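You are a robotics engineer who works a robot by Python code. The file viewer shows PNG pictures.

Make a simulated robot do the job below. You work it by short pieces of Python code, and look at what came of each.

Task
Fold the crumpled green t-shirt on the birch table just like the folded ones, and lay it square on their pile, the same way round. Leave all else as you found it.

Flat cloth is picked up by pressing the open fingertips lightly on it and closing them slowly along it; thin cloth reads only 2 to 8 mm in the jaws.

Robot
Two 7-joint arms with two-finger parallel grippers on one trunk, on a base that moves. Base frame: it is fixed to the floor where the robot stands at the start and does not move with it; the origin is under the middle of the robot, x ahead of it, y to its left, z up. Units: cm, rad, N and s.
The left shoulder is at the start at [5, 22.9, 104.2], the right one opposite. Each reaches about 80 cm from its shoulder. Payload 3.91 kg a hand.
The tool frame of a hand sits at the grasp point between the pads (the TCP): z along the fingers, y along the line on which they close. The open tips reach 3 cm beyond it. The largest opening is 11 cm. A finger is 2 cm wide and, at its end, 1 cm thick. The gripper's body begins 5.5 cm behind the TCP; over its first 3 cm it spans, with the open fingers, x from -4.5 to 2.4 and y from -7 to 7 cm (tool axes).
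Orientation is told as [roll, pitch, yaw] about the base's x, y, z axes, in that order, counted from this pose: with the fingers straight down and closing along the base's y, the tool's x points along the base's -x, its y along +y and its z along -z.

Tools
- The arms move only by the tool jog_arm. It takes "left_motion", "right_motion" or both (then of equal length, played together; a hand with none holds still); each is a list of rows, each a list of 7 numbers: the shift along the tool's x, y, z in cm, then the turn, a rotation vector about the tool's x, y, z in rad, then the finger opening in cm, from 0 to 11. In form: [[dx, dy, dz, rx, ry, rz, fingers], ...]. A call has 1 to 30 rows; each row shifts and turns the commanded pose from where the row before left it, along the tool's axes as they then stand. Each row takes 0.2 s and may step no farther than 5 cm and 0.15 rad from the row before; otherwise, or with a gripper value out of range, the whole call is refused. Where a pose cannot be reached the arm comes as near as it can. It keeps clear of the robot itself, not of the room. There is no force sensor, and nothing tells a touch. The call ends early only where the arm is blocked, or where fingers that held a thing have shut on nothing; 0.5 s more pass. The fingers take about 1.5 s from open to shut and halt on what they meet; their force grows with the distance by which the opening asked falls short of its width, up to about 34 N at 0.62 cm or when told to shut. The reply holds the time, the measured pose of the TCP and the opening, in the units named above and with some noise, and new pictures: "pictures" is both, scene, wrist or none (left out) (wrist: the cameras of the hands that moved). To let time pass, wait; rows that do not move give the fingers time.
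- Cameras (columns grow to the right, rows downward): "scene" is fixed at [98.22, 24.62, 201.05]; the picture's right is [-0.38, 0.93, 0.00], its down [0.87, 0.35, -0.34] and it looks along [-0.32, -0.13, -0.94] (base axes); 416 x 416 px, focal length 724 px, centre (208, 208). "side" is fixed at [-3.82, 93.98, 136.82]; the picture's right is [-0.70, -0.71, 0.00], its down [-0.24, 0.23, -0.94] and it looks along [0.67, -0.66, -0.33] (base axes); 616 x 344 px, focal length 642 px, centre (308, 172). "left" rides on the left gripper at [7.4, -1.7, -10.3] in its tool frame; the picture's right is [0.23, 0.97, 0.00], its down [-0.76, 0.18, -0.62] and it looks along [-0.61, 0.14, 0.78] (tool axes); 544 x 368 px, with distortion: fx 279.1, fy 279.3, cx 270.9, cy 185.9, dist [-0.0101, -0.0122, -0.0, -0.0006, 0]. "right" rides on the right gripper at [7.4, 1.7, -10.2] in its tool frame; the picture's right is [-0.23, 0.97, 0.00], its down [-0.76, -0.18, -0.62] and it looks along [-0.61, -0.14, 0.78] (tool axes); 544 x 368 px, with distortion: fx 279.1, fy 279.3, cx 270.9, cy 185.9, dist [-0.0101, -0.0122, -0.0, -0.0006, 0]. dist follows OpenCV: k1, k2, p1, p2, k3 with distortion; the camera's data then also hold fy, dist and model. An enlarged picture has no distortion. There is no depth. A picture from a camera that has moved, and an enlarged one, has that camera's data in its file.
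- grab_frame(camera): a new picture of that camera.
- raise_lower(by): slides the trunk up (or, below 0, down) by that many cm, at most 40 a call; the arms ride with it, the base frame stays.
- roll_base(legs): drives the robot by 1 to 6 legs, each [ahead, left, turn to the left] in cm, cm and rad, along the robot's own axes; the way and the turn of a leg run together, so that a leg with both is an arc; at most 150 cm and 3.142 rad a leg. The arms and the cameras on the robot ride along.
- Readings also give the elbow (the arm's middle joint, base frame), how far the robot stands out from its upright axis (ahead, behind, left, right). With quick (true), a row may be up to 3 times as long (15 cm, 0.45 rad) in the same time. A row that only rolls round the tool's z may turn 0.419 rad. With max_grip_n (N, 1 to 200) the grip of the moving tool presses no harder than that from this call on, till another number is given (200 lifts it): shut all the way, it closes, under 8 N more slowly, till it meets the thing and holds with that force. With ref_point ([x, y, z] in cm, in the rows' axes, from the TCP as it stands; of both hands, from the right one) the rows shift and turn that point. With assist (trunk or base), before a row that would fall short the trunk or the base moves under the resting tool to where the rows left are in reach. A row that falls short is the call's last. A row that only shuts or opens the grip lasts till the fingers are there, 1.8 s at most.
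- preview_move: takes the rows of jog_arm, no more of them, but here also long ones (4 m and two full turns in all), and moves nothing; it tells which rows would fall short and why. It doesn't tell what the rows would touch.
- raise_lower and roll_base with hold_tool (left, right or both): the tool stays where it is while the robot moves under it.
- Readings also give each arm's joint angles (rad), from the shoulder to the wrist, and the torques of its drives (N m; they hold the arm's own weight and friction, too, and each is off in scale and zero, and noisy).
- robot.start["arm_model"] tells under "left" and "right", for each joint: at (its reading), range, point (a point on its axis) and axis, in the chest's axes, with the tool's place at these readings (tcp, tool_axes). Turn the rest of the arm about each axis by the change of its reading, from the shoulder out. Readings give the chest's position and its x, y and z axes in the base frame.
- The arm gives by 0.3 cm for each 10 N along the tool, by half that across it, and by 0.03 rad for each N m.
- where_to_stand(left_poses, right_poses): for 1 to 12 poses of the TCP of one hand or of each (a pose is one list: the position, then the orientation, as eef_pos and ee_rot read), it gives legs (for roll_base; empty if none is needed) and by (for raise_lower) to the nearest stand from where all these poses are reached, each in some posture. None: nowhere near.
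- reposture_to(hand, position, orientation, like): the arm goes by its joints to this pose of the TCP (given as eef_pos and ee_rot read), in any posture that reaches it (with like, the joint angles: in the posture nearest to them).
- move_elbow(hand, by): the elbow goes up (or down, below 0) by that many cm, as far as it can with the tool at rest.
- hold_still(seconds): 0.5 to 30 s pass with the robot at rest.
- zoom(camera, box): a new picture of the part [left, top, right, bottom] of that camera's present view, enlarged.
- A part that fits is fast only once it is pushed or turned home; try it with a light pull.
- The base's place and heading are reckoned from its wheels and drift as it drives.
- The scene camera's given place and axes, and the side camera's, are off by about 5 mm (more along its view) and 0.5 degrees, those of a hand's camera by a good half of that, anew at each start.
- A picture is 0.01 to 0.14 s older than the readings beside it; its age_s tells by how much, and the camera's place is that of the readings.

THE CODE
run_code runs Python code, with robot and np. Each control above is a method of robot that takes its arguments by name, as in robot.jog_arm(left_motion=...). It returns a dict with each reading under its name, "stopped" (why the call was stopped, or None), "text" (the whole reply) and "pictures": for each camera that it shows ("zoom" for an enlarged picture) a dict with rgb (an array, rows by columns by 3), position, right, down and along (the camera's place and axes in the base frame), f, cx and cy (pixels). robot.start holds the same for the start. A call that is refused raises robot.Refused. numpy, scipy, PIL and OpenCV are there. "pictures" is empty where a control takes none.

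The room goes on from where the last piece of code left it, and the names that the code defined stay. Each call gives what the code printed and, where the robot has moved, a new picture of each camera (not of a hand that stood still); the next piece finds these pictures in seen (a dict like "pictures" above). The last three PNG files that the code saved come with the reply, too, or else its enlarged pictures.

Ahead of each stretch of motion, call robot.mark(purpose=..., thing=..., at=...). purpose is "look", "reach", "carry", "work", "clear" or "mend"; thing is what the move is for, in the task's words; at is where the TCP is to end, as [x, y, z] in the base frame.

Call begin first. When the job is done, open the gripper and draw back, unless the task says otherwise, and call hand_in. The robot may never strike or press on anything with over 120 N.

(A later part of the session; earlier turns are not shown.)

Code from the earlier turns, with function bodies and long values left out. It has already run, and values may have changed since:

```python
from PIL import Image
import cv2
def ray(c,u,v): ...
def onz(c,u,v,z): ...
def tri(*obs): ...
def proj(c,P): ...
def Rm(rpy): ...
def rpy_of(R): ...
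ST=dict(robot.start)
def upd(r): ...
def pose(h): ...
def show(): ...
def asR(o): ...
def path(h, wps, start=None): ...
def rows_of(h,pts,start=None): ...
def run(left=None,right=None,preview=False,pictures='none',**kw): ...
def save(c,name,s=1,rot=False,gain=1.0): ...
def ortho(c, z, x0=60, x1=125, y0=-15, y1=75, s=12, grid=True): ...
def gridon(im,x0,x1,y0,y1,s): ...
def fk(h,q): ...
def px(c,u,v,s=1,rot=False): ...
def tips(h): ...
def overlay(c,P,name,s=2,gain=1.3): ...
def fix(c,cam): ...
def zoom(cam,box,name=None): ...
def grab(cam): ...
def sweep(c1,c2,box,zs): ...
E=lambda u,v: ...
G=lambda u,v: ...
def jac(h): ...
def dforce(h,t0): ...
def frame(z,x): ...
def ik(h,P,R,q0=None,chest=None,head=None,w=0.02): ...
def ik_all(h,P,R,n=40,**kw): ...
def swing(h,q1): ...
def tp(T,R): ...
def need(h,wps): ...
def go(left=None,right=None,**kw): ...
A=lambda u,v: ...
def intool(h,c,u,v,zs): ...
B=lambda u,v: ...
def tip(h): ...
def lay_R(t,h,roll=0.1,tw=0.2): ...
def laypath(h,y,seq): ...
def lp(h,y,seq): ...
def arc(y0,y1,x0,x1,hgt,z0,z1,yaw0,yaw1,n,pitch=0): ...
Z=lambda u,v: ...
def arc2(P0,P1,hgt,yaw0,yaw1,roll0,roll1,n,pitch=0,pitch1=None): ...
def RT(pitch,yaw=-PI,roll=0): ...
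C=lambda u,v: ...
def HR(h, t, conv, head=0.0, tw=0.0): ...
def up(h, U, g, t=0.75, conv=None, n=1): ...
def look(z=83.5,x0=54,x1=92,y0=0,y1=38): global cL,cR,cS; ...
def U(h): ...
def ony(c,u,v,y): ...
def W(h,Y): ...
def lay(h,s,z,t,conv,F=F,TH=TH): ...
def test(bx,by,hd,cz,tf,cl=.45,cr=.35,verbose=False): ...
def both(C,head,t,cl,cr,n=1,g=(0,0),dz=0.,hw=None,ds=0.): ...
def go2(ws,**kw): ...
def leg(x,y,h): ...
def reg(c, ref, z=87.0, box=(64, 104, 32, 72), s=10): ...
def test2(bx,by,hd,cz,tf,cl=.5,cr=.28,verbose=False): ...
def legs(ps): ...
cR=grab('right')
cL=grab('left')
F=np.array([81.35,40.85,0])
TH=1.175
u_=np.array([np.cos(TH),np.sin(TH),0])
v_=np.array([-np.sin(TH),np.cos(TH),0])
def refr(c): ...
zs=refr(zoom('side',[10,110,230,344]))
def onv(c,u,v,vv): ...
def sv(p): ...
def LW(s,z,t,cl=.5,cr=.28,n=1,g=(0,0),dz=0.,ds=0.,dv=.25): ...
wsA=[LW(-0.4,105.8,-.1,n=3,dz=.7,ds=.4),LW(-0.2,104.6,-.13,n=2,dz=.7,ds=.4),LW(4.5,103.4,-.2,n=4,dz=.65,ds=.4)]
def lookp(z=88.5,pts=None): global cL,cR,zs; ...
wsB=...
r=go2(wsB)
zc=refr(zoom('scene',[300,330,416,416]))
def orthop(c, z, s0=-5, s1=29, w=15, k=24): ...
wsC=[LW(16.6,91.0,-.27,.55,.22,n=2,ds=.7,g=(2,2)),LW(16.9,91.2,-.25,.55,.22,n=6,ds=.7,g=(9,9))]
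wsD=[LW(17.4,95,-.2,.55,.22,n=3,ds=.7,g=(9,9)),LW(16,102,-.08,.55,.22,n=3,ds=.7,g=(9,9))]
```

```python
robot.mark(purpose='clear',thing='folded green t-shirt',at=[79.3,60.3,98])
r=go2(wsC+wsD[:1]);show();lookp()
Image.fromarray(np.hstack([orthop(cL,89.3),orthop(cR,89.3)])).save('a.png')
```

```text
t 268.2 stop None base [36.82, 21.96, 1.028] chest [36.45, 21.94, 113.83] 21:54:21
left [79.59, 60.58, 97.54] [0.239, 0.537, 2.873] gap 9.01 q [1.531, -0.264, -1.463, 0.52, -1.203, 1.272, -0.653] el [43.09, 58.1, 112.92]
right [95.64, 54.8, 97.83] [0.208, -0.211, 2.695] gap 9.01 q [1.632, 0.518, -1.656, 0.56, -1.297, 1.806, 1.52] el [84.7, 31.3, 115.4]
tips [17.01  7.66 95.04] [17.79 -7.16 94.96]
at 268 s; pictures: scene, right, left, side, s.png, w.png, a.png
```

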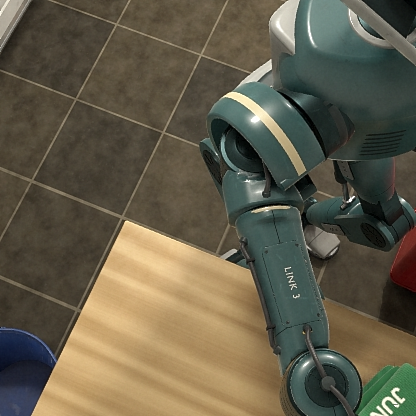

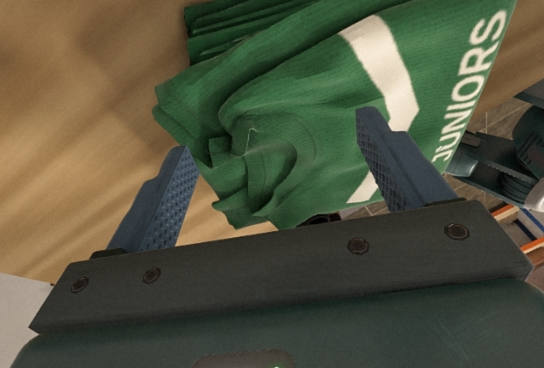

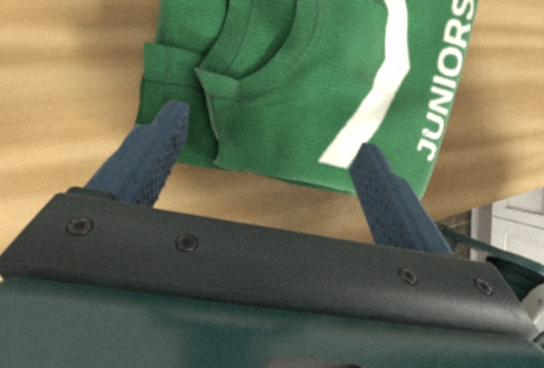

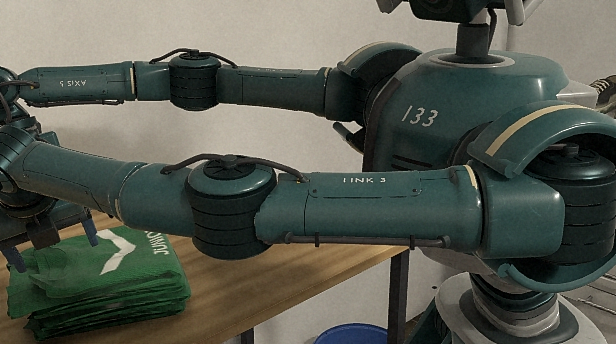

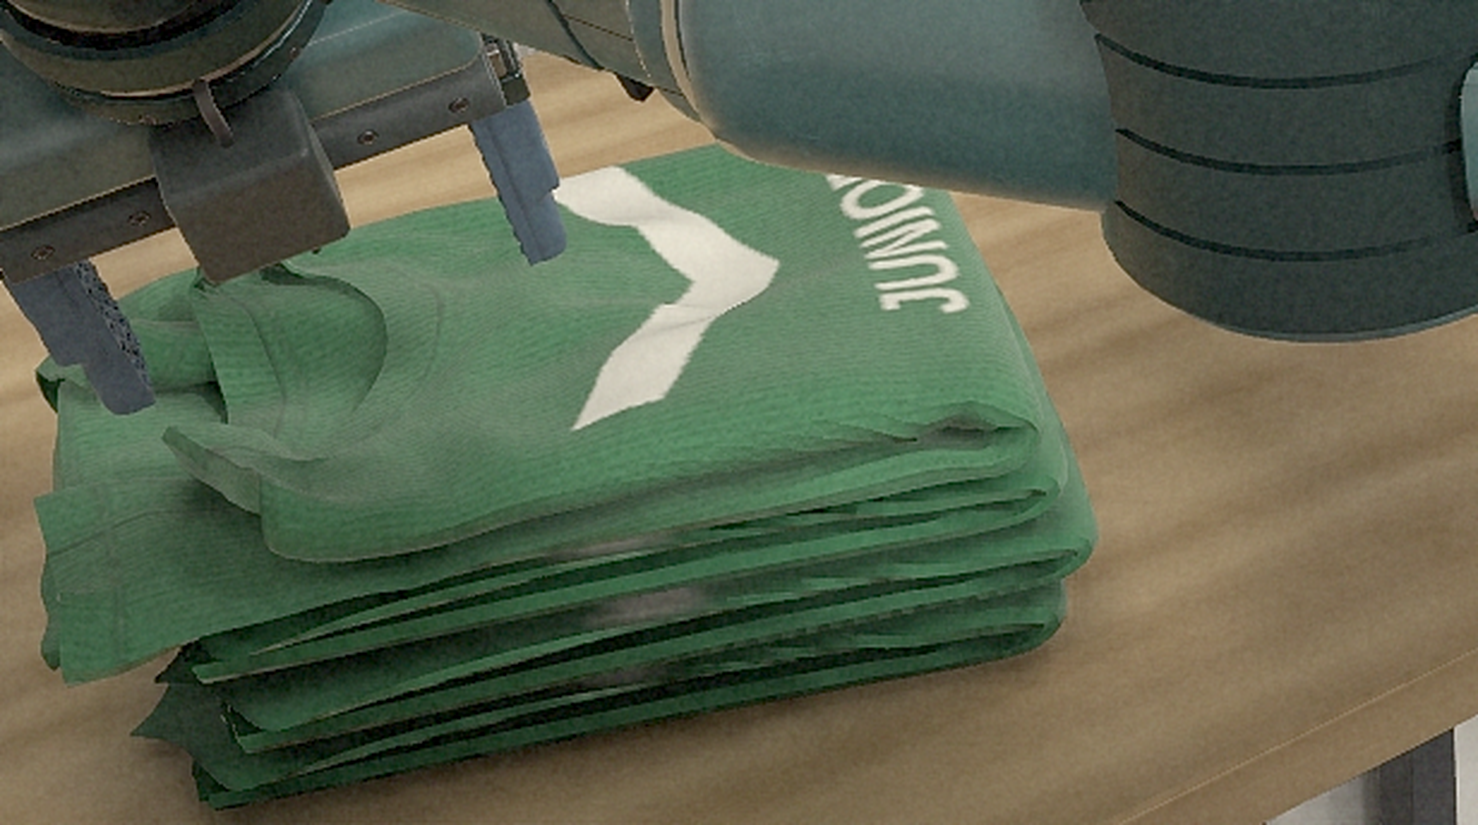

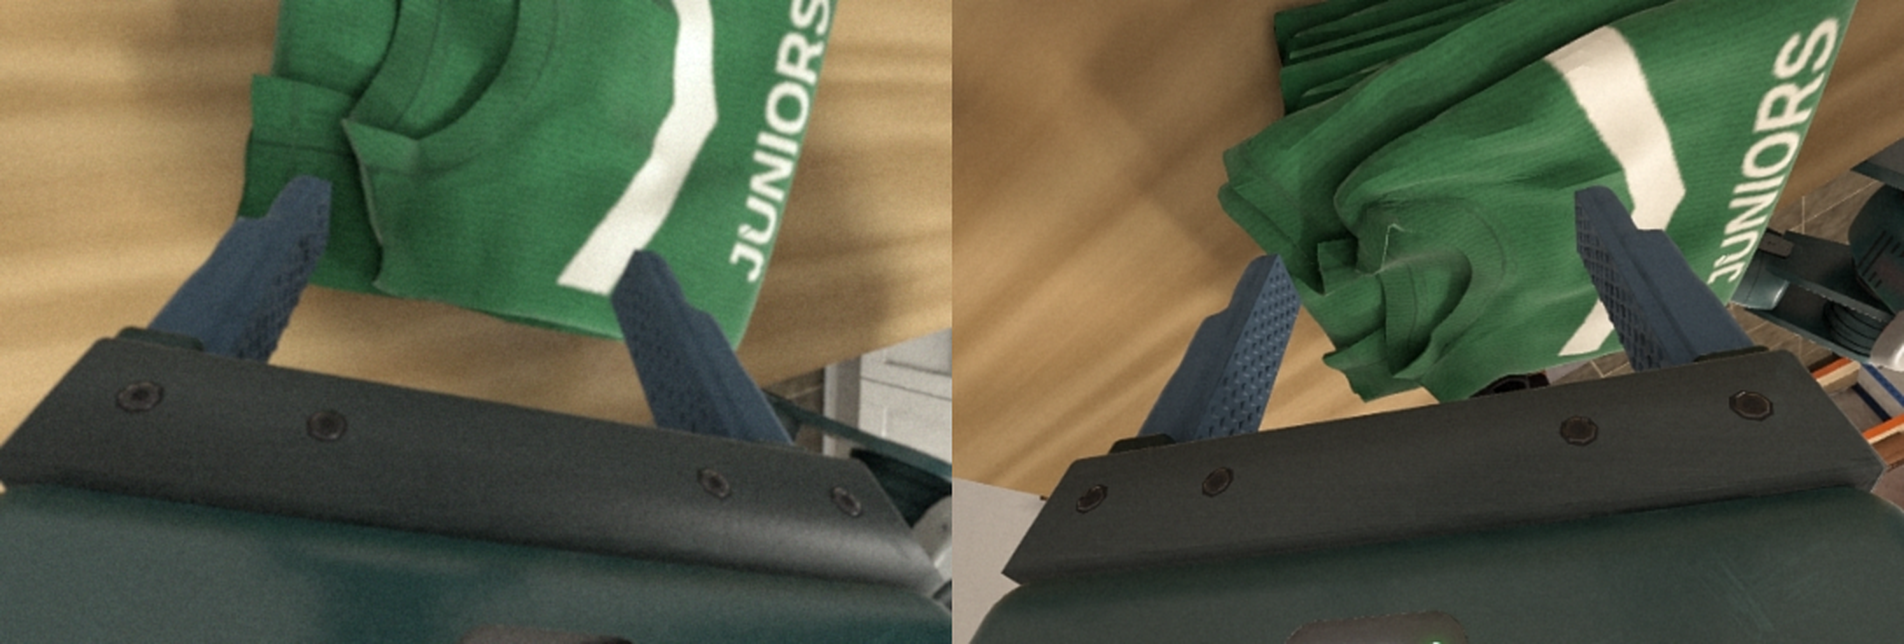

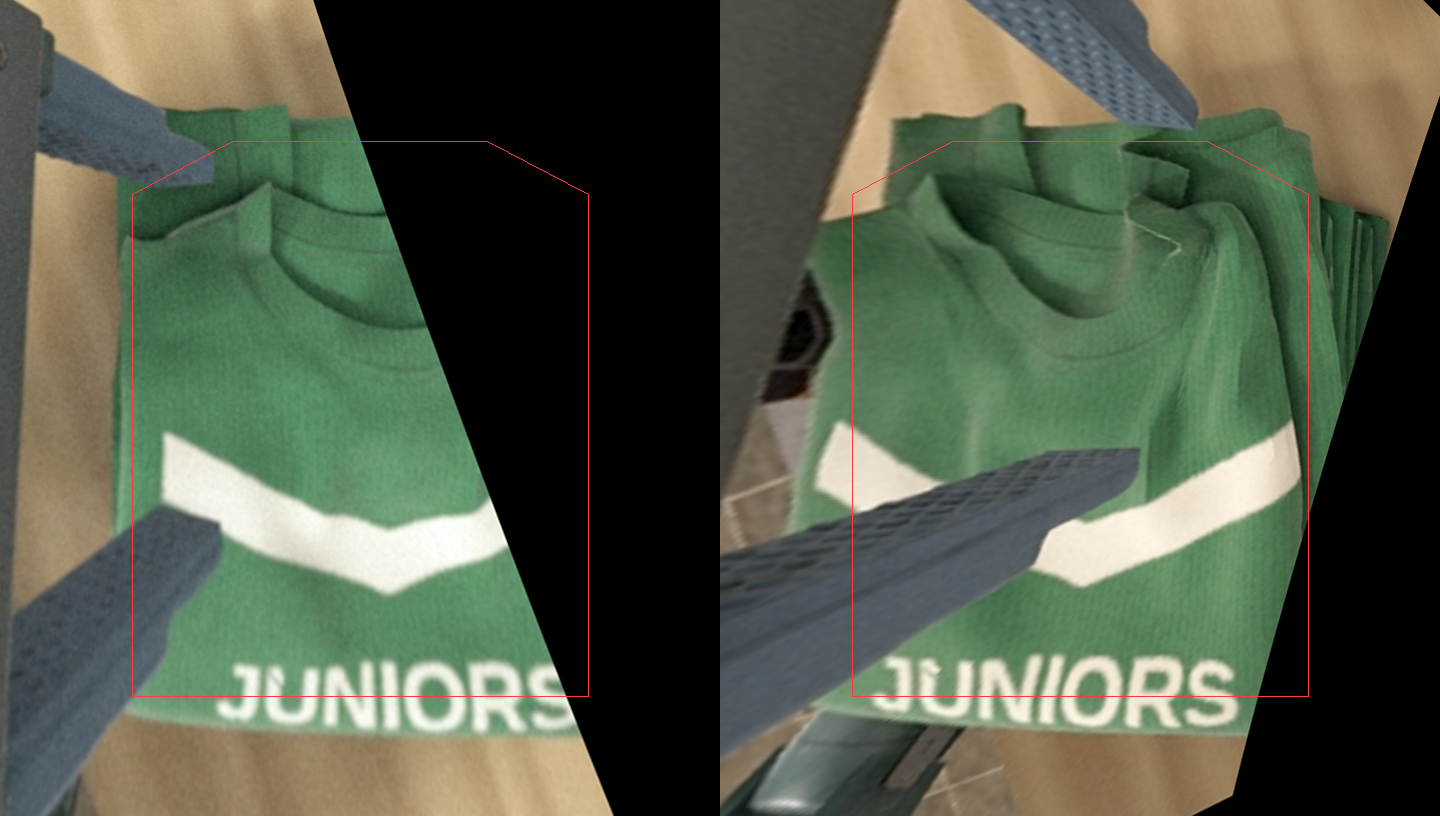

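```python
zR=zoom('right',[130,0,400,240]);save(zR,'a.png',2.2,gain=1.6)
zL=zoom('left',[120,0,330,190]);save(zL,'b.png',1.8,gain=1.3)
s2=refr(zoom('side',[0,235,110,344]));save(s2,'c.png',2,gain=1.7)
for nm,(a,b),vv in(('hem corner',(68,684),10.2),('hem flap tip',(37,497),3.5),('sh corner',(275,550),10),('collar tip L',(165,432),4.2),('fold',(1036,440),10),('top mid edge',(640,490),10),('chev L',(575,428),8.2)):
    print(nm,onv(zs,a/2.4,b/2.4,vv))
```

```text
hem corner [24.27 10.2  87.54]
hem flap tip [24.77  3.5  89.29]
sh corner [19.27 10.   89.96]
collar tip L [21.55  4.2  90.81]
fold [ 0.5  10.   88.93]
top mid edge [10.61 10.   89.69]
chev L [11.89  8.2  90.84]
at 268 s; pictures: a.png, b.png, c.png
```

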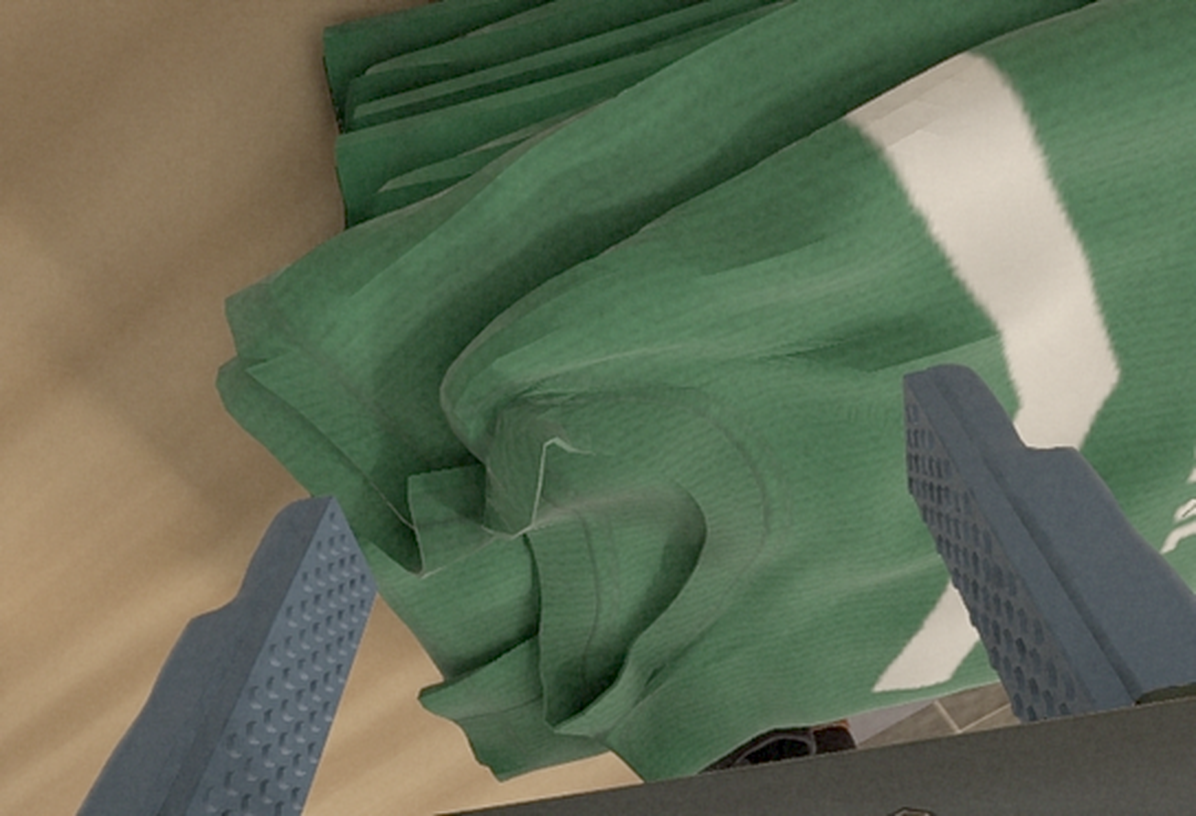

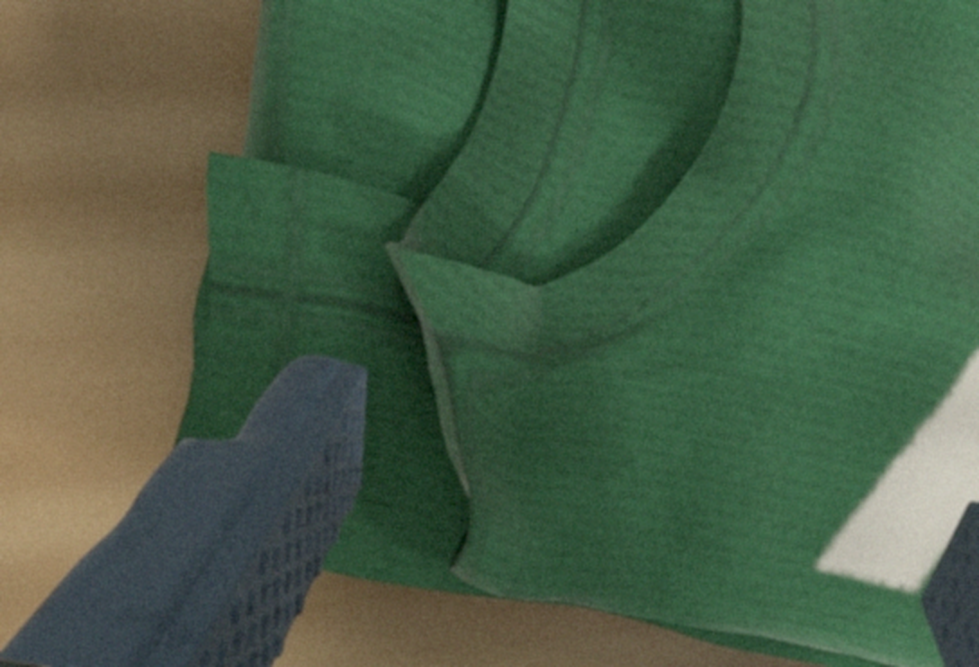

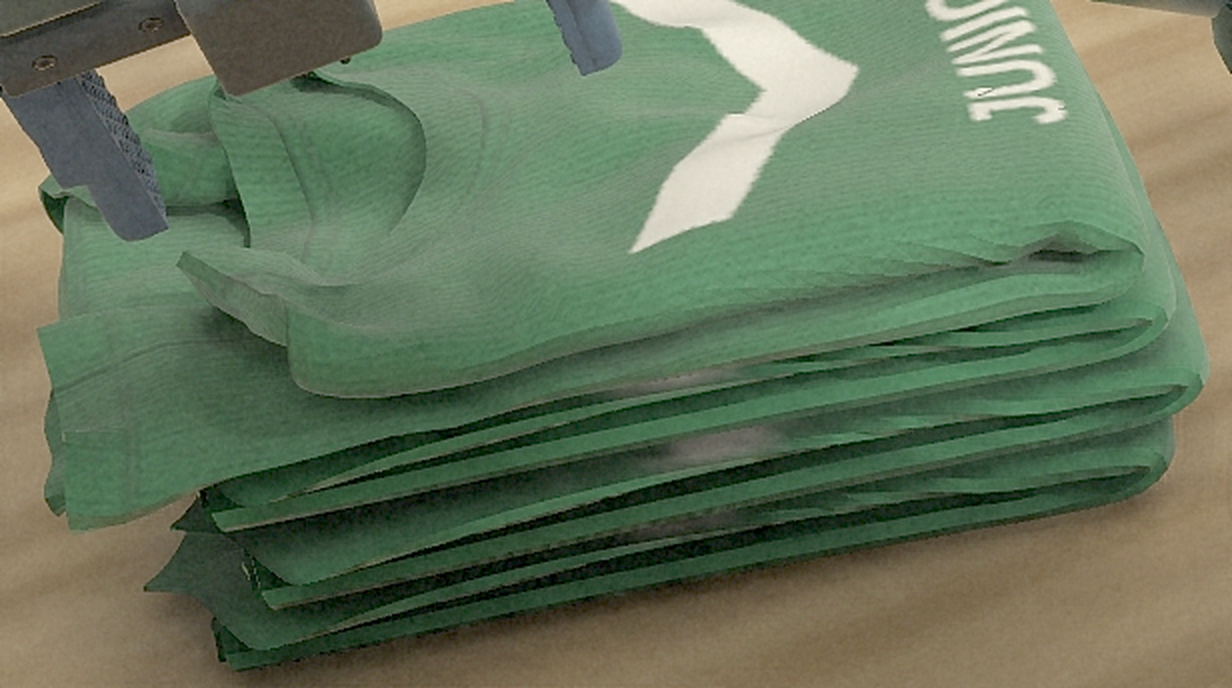

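```python
CV={'left':.45,'right':.2}
def inn(h,s,v,z,g,t,n=1,conv=None,side=1):
    # waypoint by the inner tip edge of the finger on the fold side (side=1) or on the collar side (side=-1), in pile axes
    R=HR(h,t,CV[h] if conv is None else conv,head=TH);d=u_*np.cos(t)+np.array([0,0,np.sin(t)])
    return (tp(F+s*u_+v*v_+[0,0,z]+side*d*max(g,.5)/2,R),R,g,n)
def FI(h):
    p,R=pose(h);d=R[:,1]*np.sign(R[:,1]@u_);g=ST[h+'_finger_gap']/2;return sv(p+3*R[:,2]-d*g),sv(p+3*R[:,2]+d*g)
Wl=[inn('left',17.0,8.0,92.6,4.4,.12,5)];Wr=[inn('right',17.8,-6.3,92.8,4.6,.15,5)]
Xl=[inn('left',17.0,8.0,88.4,4.4,.12,2),inn('left',17.5,8.0,88.4,0,.12,2),inn('left',19.5,7.7,92.5,0,.08,2),inn('left',20.8,7.5,89.3,0,0,2),inn('left',20.3,7.5,90,4,0,2),inn('left',20.3,7.5,95,4,0.05,2)]
Xr=[inn('right',17.8,-6.3,88.4,4.6,.15,2),inn('right',18.3,-6.3,88.4,0,.15,2),inn('right',20,-7.5,92.5,0,.1,2),inn('right',21.3,-8,89.3,0,0,2),inn('right',20.8,-8,90,4,0,2),inn('right',20.8,-8,95,4,0.05,2)]
go(left=Wl+Xl,right=Wr+Xr,preview=True)
cR0=cR;cL0=cL;zR0=zR
robot.mark(purpose='mend',thing='green t-shirt, shoulder corners',at=list(Wl[0][0].round(1)))
r=go(left=Wl,right=Wr);show();lookp();print(FI('left'),FI('right'))
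tl=ST['left_joint torques'];tr=ST['right_joint torques']
Image.fromarray(np.hstack([orthop(cL,89.8),orthop(cR,89.8)])).save('a.png')
```

```text
left hand would fall short: row 13, 14, 15 (row 13: joint 2 at its end (1 is at the shoulder); short by 0.8 cm and 0.017 rad; no clear posture reaches the last pose from here; it does with the base 10.0 cm ahead and 0.0 to the left; it does with the tool turned by [0.436, -0.192, 0.227] rad about the base axes; with assist the robot looks for a place from which the rows are in reach)
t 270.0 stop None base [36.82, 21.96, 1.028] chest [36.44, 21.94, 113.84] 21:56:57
left [80.03, 61.8, 95.53] [-0.138, 0.448, 2.686] gap 4.37 q [1.573, -0.197, -1.635, 0.787, -1.424, 1.068, -0.499] el [41.69, 59.6, 113.69]
right [95.32, 56.24, 96.07] [-0.157, -0.2, 2.784] gap 4.64 q [1.597, 0.796, -1.599, 1.084, -1.367, 1.395, 1.676] el [88.29, 23.59, 114.38]
tips [19.16  7.99 92.85] [20.03 -6.35 93.17]
(array([16.99,  7.98, 92.58]), array([21.32,  7.99, 93.12])) (array([17.74, -6.37, 92.81]), array([22.33, -6.33, 93.52]))
at 270 s; pictures: scene, right, left, side, s.png, w.png, a.png
```

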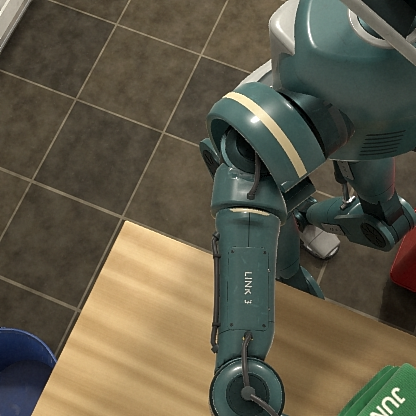

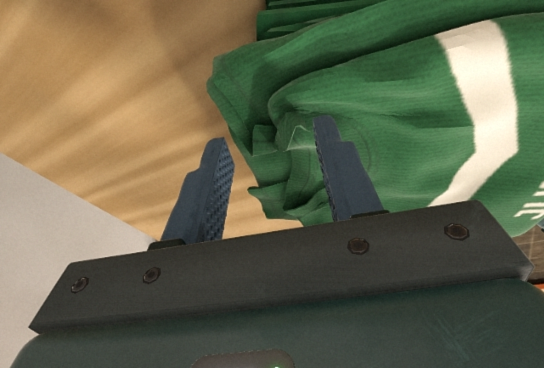

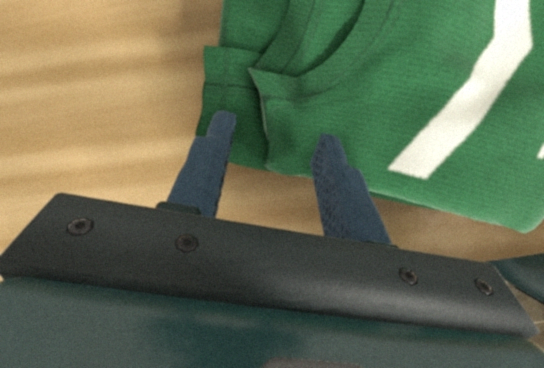

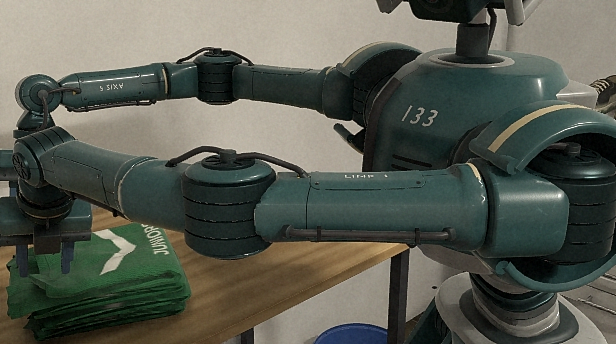

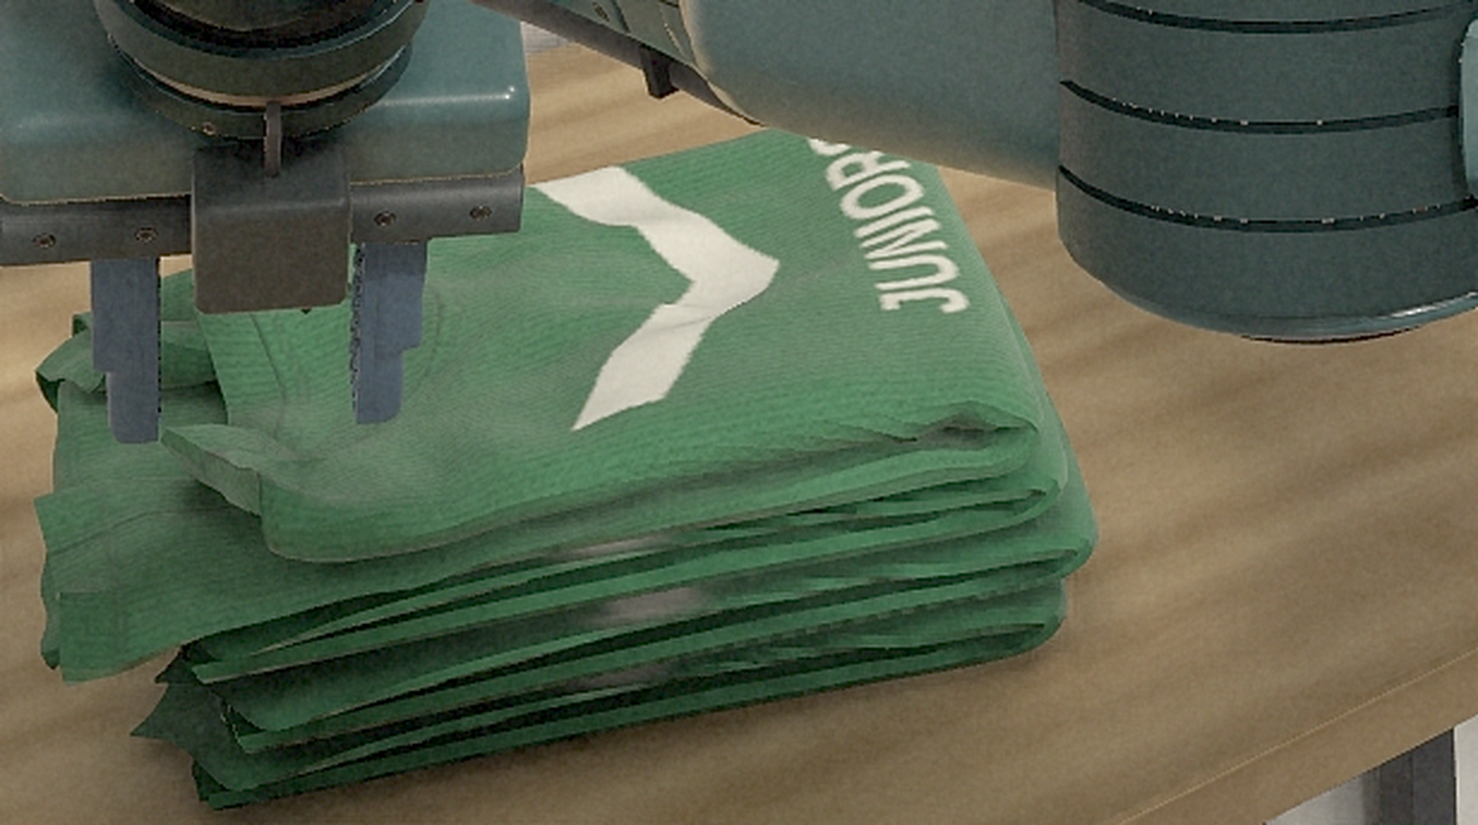

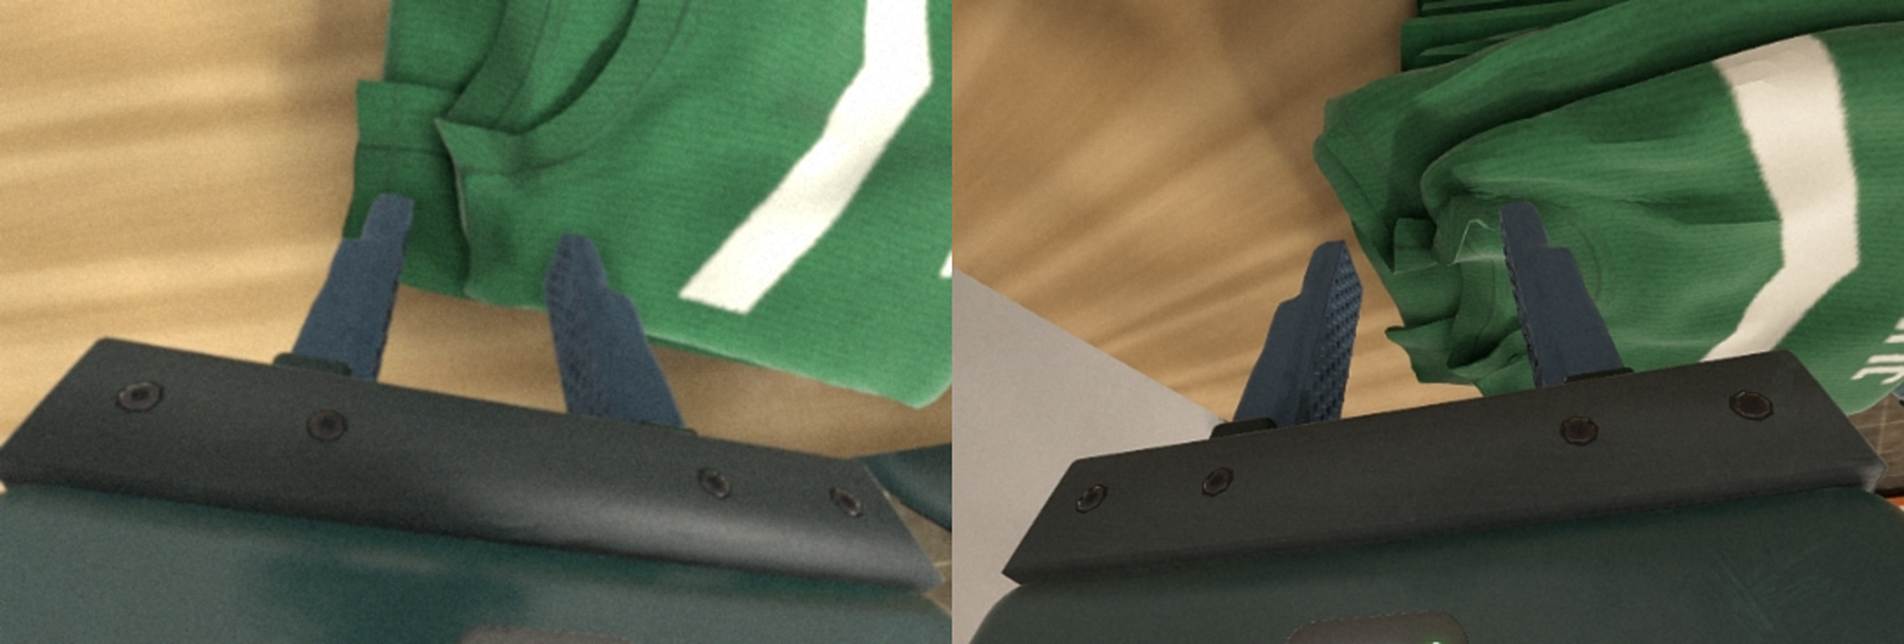

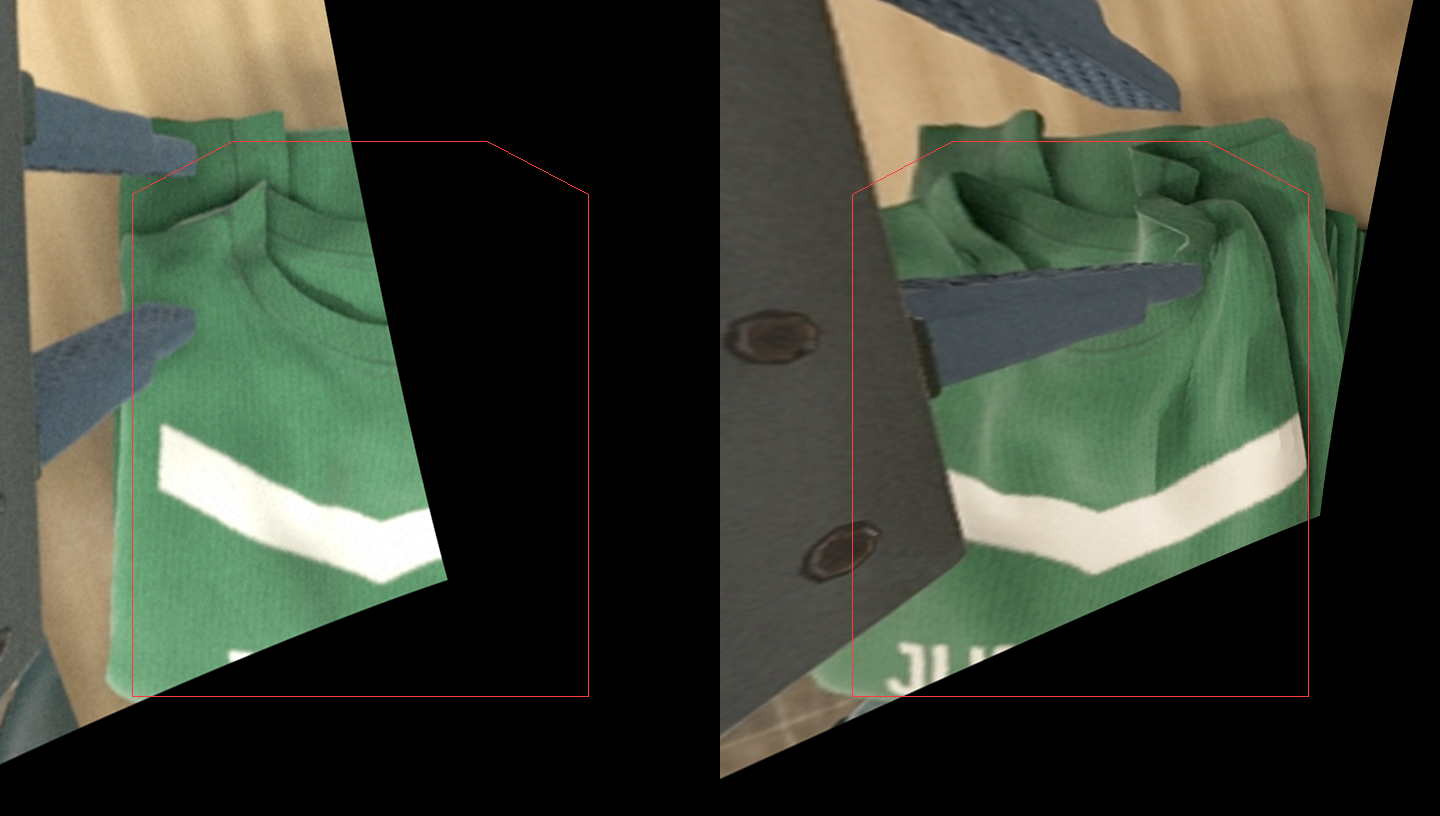

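```python
zR=zoom('right',[190,20,370,200]);save(zR,'a.png',2.2,gain=1.7);print(zR['rgb'].shape,sv(zR['position']),sv(zR0['position']))
# dense stereo between the two right-camera views: best height per cell
def sweep(c0,c1,zs_=np.arange(87,93.1,.15),k=12):
    A=[];
    for z in zs_:
        a=cv2.cvtColor(orthop0(c0,z,k),cv2.COLOR_RGB2GRAY).astype(np.float32);b=cv2.cvtColor(orthop0(c1,z,k),cv2.COLOR_RGB2GRAY).astype(np.float32)
        g=lambda x:cv2.GaussianBlur(x,(0,0),5)
        a-=g(a);b-=g(b);A.append(g(a*b)/np.sqrt(g(a*a)*g(b*b)+.3))
    A=np.array(A);return zs_[A.argmax(0)],A.max(0)
def orthop0(c,z,k,s0=-5,s1=29,w=15):
    ss=s1-(np.arange(int((s1-s0)*k))+.5)/k;vs=w-(np.arange(int(2*w*k))+.5)/k
    S,V=np.meshgrid(ss,vs,indexing='ij');P=F+S.reshape(-1,1)*u_+V.reshape(-1,1)*v_+[0,0,z]
    uv=proj(c,P).astype(np.float32).reshape(*S.shape,2);return cv2.remap(np.ascontiguousarray(c['rgb']),uv[...,0],uv[...,1],cv2.INTER_LINEAR)
H,Q=sweep(zR0,zR)
np.set_printoptions(linewidth=200)
print('v:',np.arange(-2,-11,-1))
for s in range(25,14,-1): print(s,[f"{H[int((29-s)*12),int((15-v)*12)]:.1f}"+('' if Q[int((29-s)*12),int((15-v)*12)]>.75 else '?') for v in range(-2,-11,-1)])
```

```text
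(371, 544, 3) [ 16.64 -16.2  104.32] [ 18.38 -17.15 106.49]
v: [ -2  -3  -4  -5  -6  -7  -8  -9 -10]
25 ['93.0?', '88.8?', '90.3?', '88.2?', '88.2', '88.2', '87.9', '87.8?', '89.7?']
24 ['90.5?', '87.2?', '88.1?', '88.7?', '88.7?', '88.7?', '88.2', '87.8', '89.1?']
23 ['89.6?', '89.7?', '90.2?', '89.3?', '89.1?', '89.3?', '89.3?', '88.2', '89.3?']
22 ['93.0?', '90.5?', '90.6', '90.5', '89.3?', '89.4?', '89.7?', '89.4', '89.9?']
21 ['91.2?', '92.0?', '90.5?', '91.1?', '90.8?', '90.6?', '90.6?', '89.9?', '91.5?']
20 ['89.4?', '90.2?', '90.8?', '91.4?', '91.2', '91.7?', '90.9', '87.3?', '89.7?']
19 ['89.3?', '90.3?', '87.0?', '87.0?', '89.7?', '90.3?', '90.9', '91.7', '91.1']
18 ['92.4?', '93.0?', '93.0?', '87.6?', '89.7', '90.3', '90.6', '91.8', '93.0']
17 ['92.1?', '87.8?', '88.8?', '89.0?', '89.9', '87.3', '89.0', '91.1', '92.9']
16 ['88.5?', '89.4?', '89.1?', '90.2?', '90.3', '87.0?', '89.0', '91.1', '92.6']
15 ['90.6?', '90.5?', '90.6?', '89.9?', '90.6', '90.8', '88.5', '90.6', '92.4']
at 270 s; pictures: a.png
```

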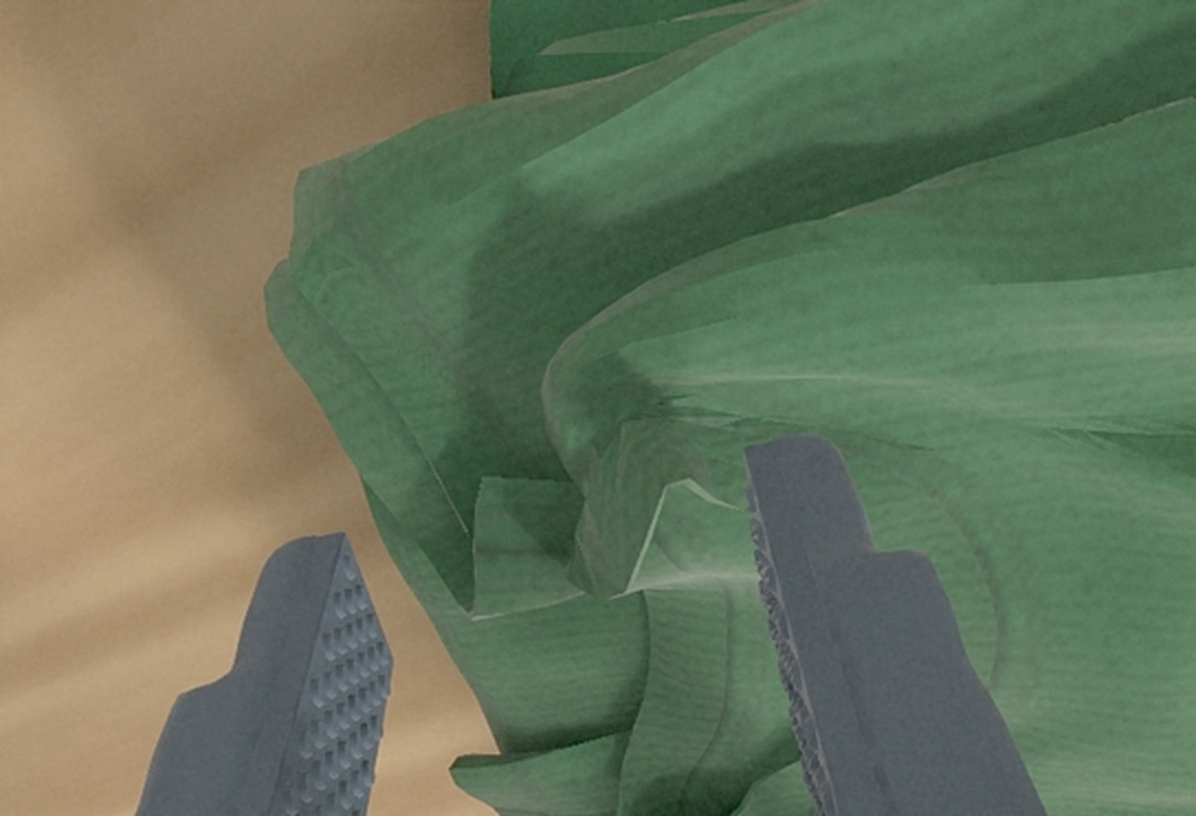

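```python
for nm,a,b in(('flap corner',(409,477),(482,479)),('flap tip',(420,575),(472,617)),('collar peak',(550,439),(685,481)),('collar base',(528,530),(628,592)),('roll',(442,388),(543,388)),('roll2',(500,400),(625,420)),('hem corner',(227,300),(301,172)),('hem c2',(218,378),(266,295)),('hem flap left',(420,695),(452,768))):
    p,e=tri(px(zR0,*a,2.2),px(zR,*b,2.2));print(nm,sv(p),e)
```

```text
flap corner [21.73 -5.16 90.17] [0.03, 0.03]
flap tip [22.53 -2.71 90.46] [0.02, 0.02]
collar peak [18.65 -5.78 91.42] [0.0, 0.0]
collar base [19.8  -3.48 91.05] [0.06, 0.06]
roll [20.13 -7.65 91.59] [0.09, 0.09]
roll2 [19.24 -6.97 91.5 ] [0.07, 0.07]
hem corner [23.84 -8.69 87.43] [0.02, 0.02]
hem c2 [24.5  -7.73 88.65] [0.08, 0.08]
hem flap left [24.51  2.36 89.45] [0.02, 0.02]
at 270 s; pictures: none, as the robot has not moved
```

```python
CV={'left':.5,'right':.2}
Wl=[inn('left',16.9,7.9,88.75,4.4,.12,4)];Wr=[inn('right',17.2,-7.2,92,4.5,.15,1),inn('right',17.2,-7.2,89.2,4.5,.15,3)]
Xl=[inn('left',17.5,7.9,88.7,0,.12,2),inn('left',19.5,7.7,92.5,0,.12,2),inn('left',21,7.5,89.5,0,.1,2),inn('left',20.,7.5,90,4,.1,2),inn('left',20,7.5,95,4,0.15,2)]
Xr=[inn('right',17.8,-7.2,89.2,0,.15,2),inn('right',19.5,-8,92.5,0,.1,2),inn('right',21,-8.5,89.8,0,0,2),inn('right',20.3,-8.5,90,4,0,2),inn('right',20.3,-8.5,95,4,0.05,2)]
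go(left=Wl+Xl,right=Wr+Xr,preview=True)
robot.mark(purpose='mend',thing='green t-shirt, shoulder corners',at=list(Wl[0][0].round(1)))
r=go(left=Wl,right=Wr);lookp();print(FI('left'),FI('right'),dforce('left',tl),dforce('right',tr))
zR=zoom('right',[190,20,370,200]);save(zR,'a.png',2,gain=1.7)
```

```text
every row is in reach
tips [19.13  8.   89.32] [19.41 -7.16 89.61]
(array([16.98,  8.01, 89.06]), array([21.28,  8.  , 89.57])) (array([17.11, -7.15, 89.27]), array([21.7 , -7.18, 89.95])) [-1.2  0.9  7. ] [0.1 1.3 0.3]
at 272 s; pictures: scene, right, left, side, s.png, w.png, a.png
```

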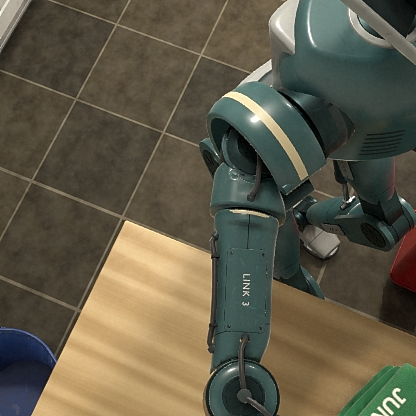

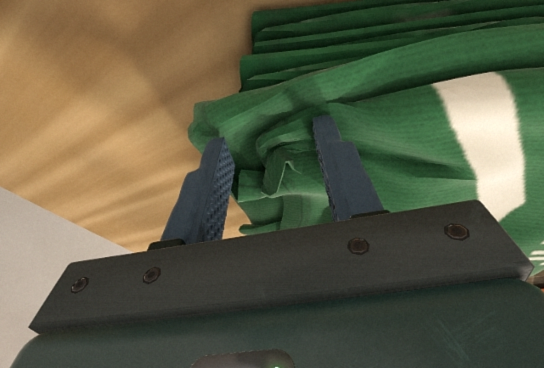

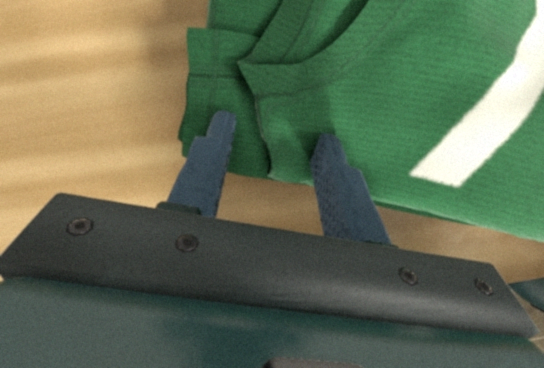

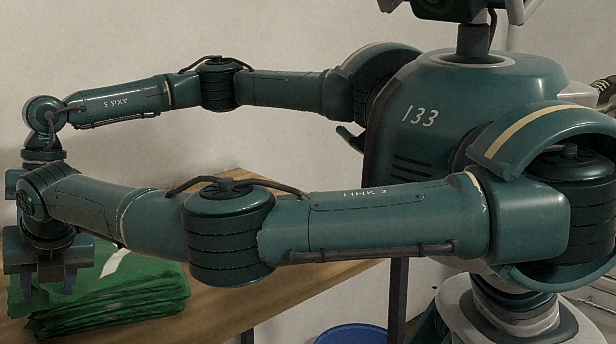

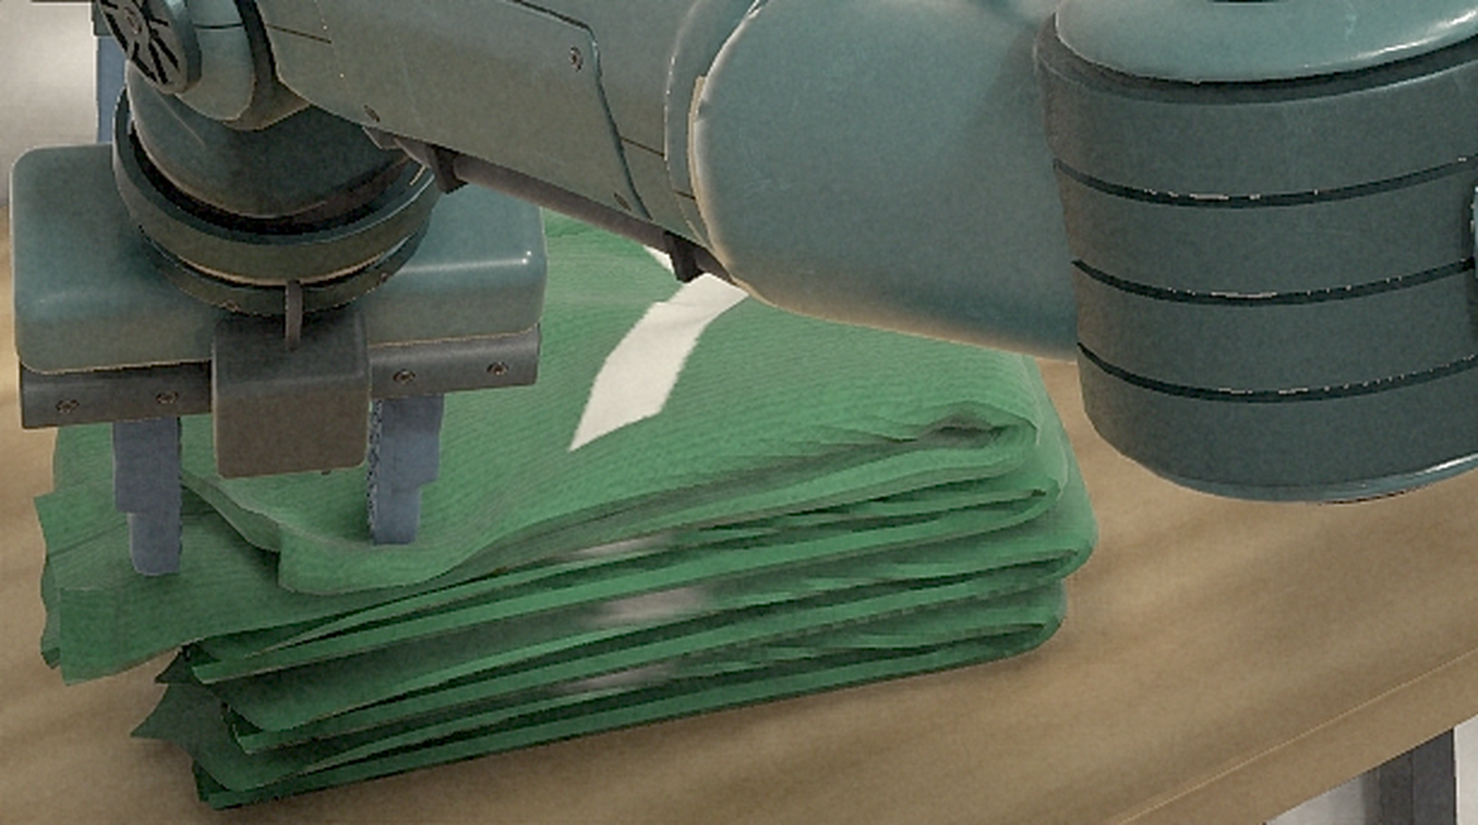

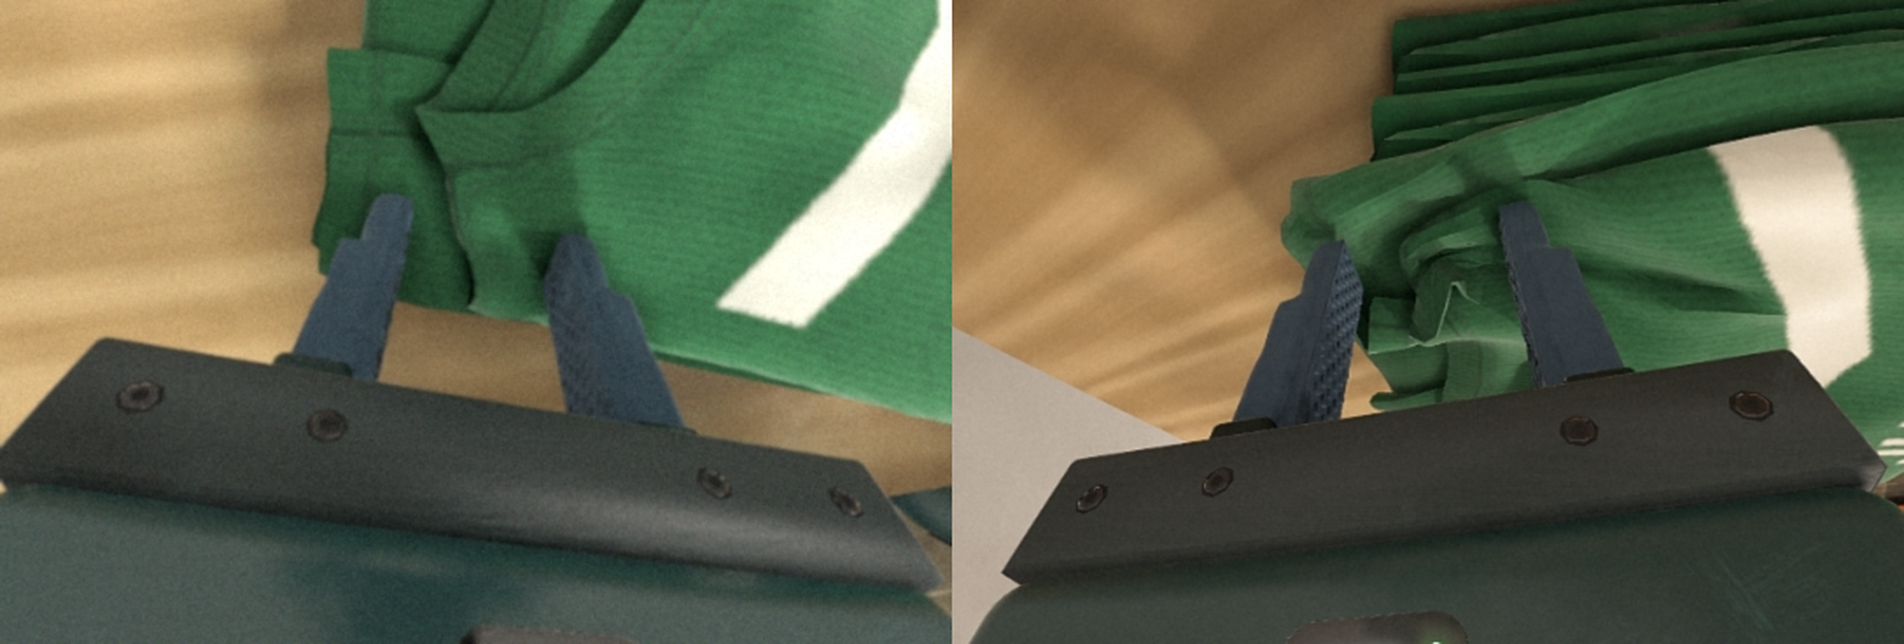

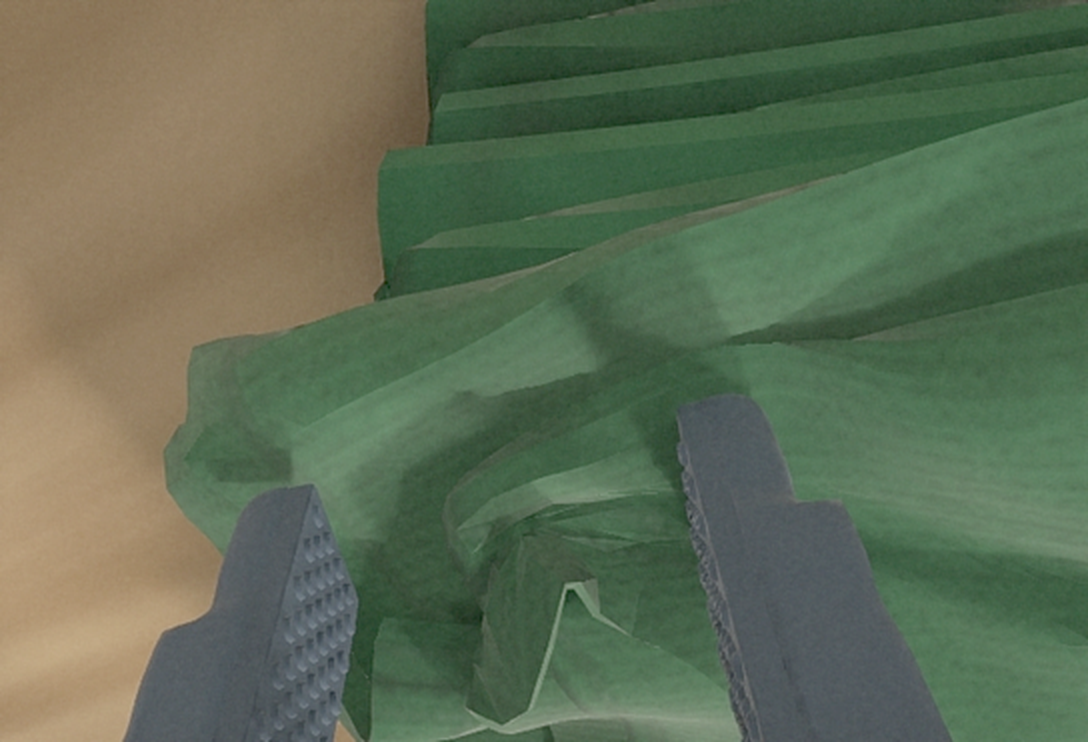

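```python
robot.mark(purpose='mend',thing='green t-shirt, shoulder corners',at=list(inn('left',18.3,7.8,91.8,0,.05)[0].round(1)))
r=go(left=[inn('left',16.9,7.9,89.1,4.0,-.02,2),inn('left',17.4,7.9,89.1,0,-.02,8),inn('left',17.4,7.9,89.1,0,-.02,1)],
     right=[inn('right',17.15,-7.2,89.1,4.1,.05,2),inn('right',17.7,-7.2,89.1,0,.03,8),inn('right',17.7,-7.2,89.1,0,.03,1)])
print(ST['left_finger_gap'],ST['right_finger_gap'],r['stopped'],dforce('left',tl),dforce('right',tr))
r=go(left=[inn('left',18.0,7.8,91.8,0,.05,3)],right=[inn('right',18.2,-7.6,91.8,0,.05,3)]);show()
lookp()
zR=zoom('right',[170,40,370,240]);save(zR,'a.png',2,gain=1.7)
```

```text
0.23 0.38 None [0.2 4.3 6.9] [0.4 2.9 1. ]
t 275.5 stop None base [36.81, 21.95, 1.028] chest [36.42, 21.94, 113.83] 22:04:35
left [79.69, 61.02, 94.24] [-0.049, 0.499, 2.725] gap 0.23 q [1.524, -0.176, -1.6, 0.791, -1.386, 1.061, -0.524] el [41.2, 60.0, 112.3]
right [95.99, 54.56, 94.67] [-0.05, -0.196, 2.756] gap 0.34 q [1.58, 0.771, -1.611, 1.007, -1.356, 1.482, 1.644] el [88.1, 24.3, 114.0]
tips [18.09  7.87 91.61] [18.44 -7.64 91.73]
at 276 s; pictures: scene, right, left, side, s.png, w.png, a.png
```

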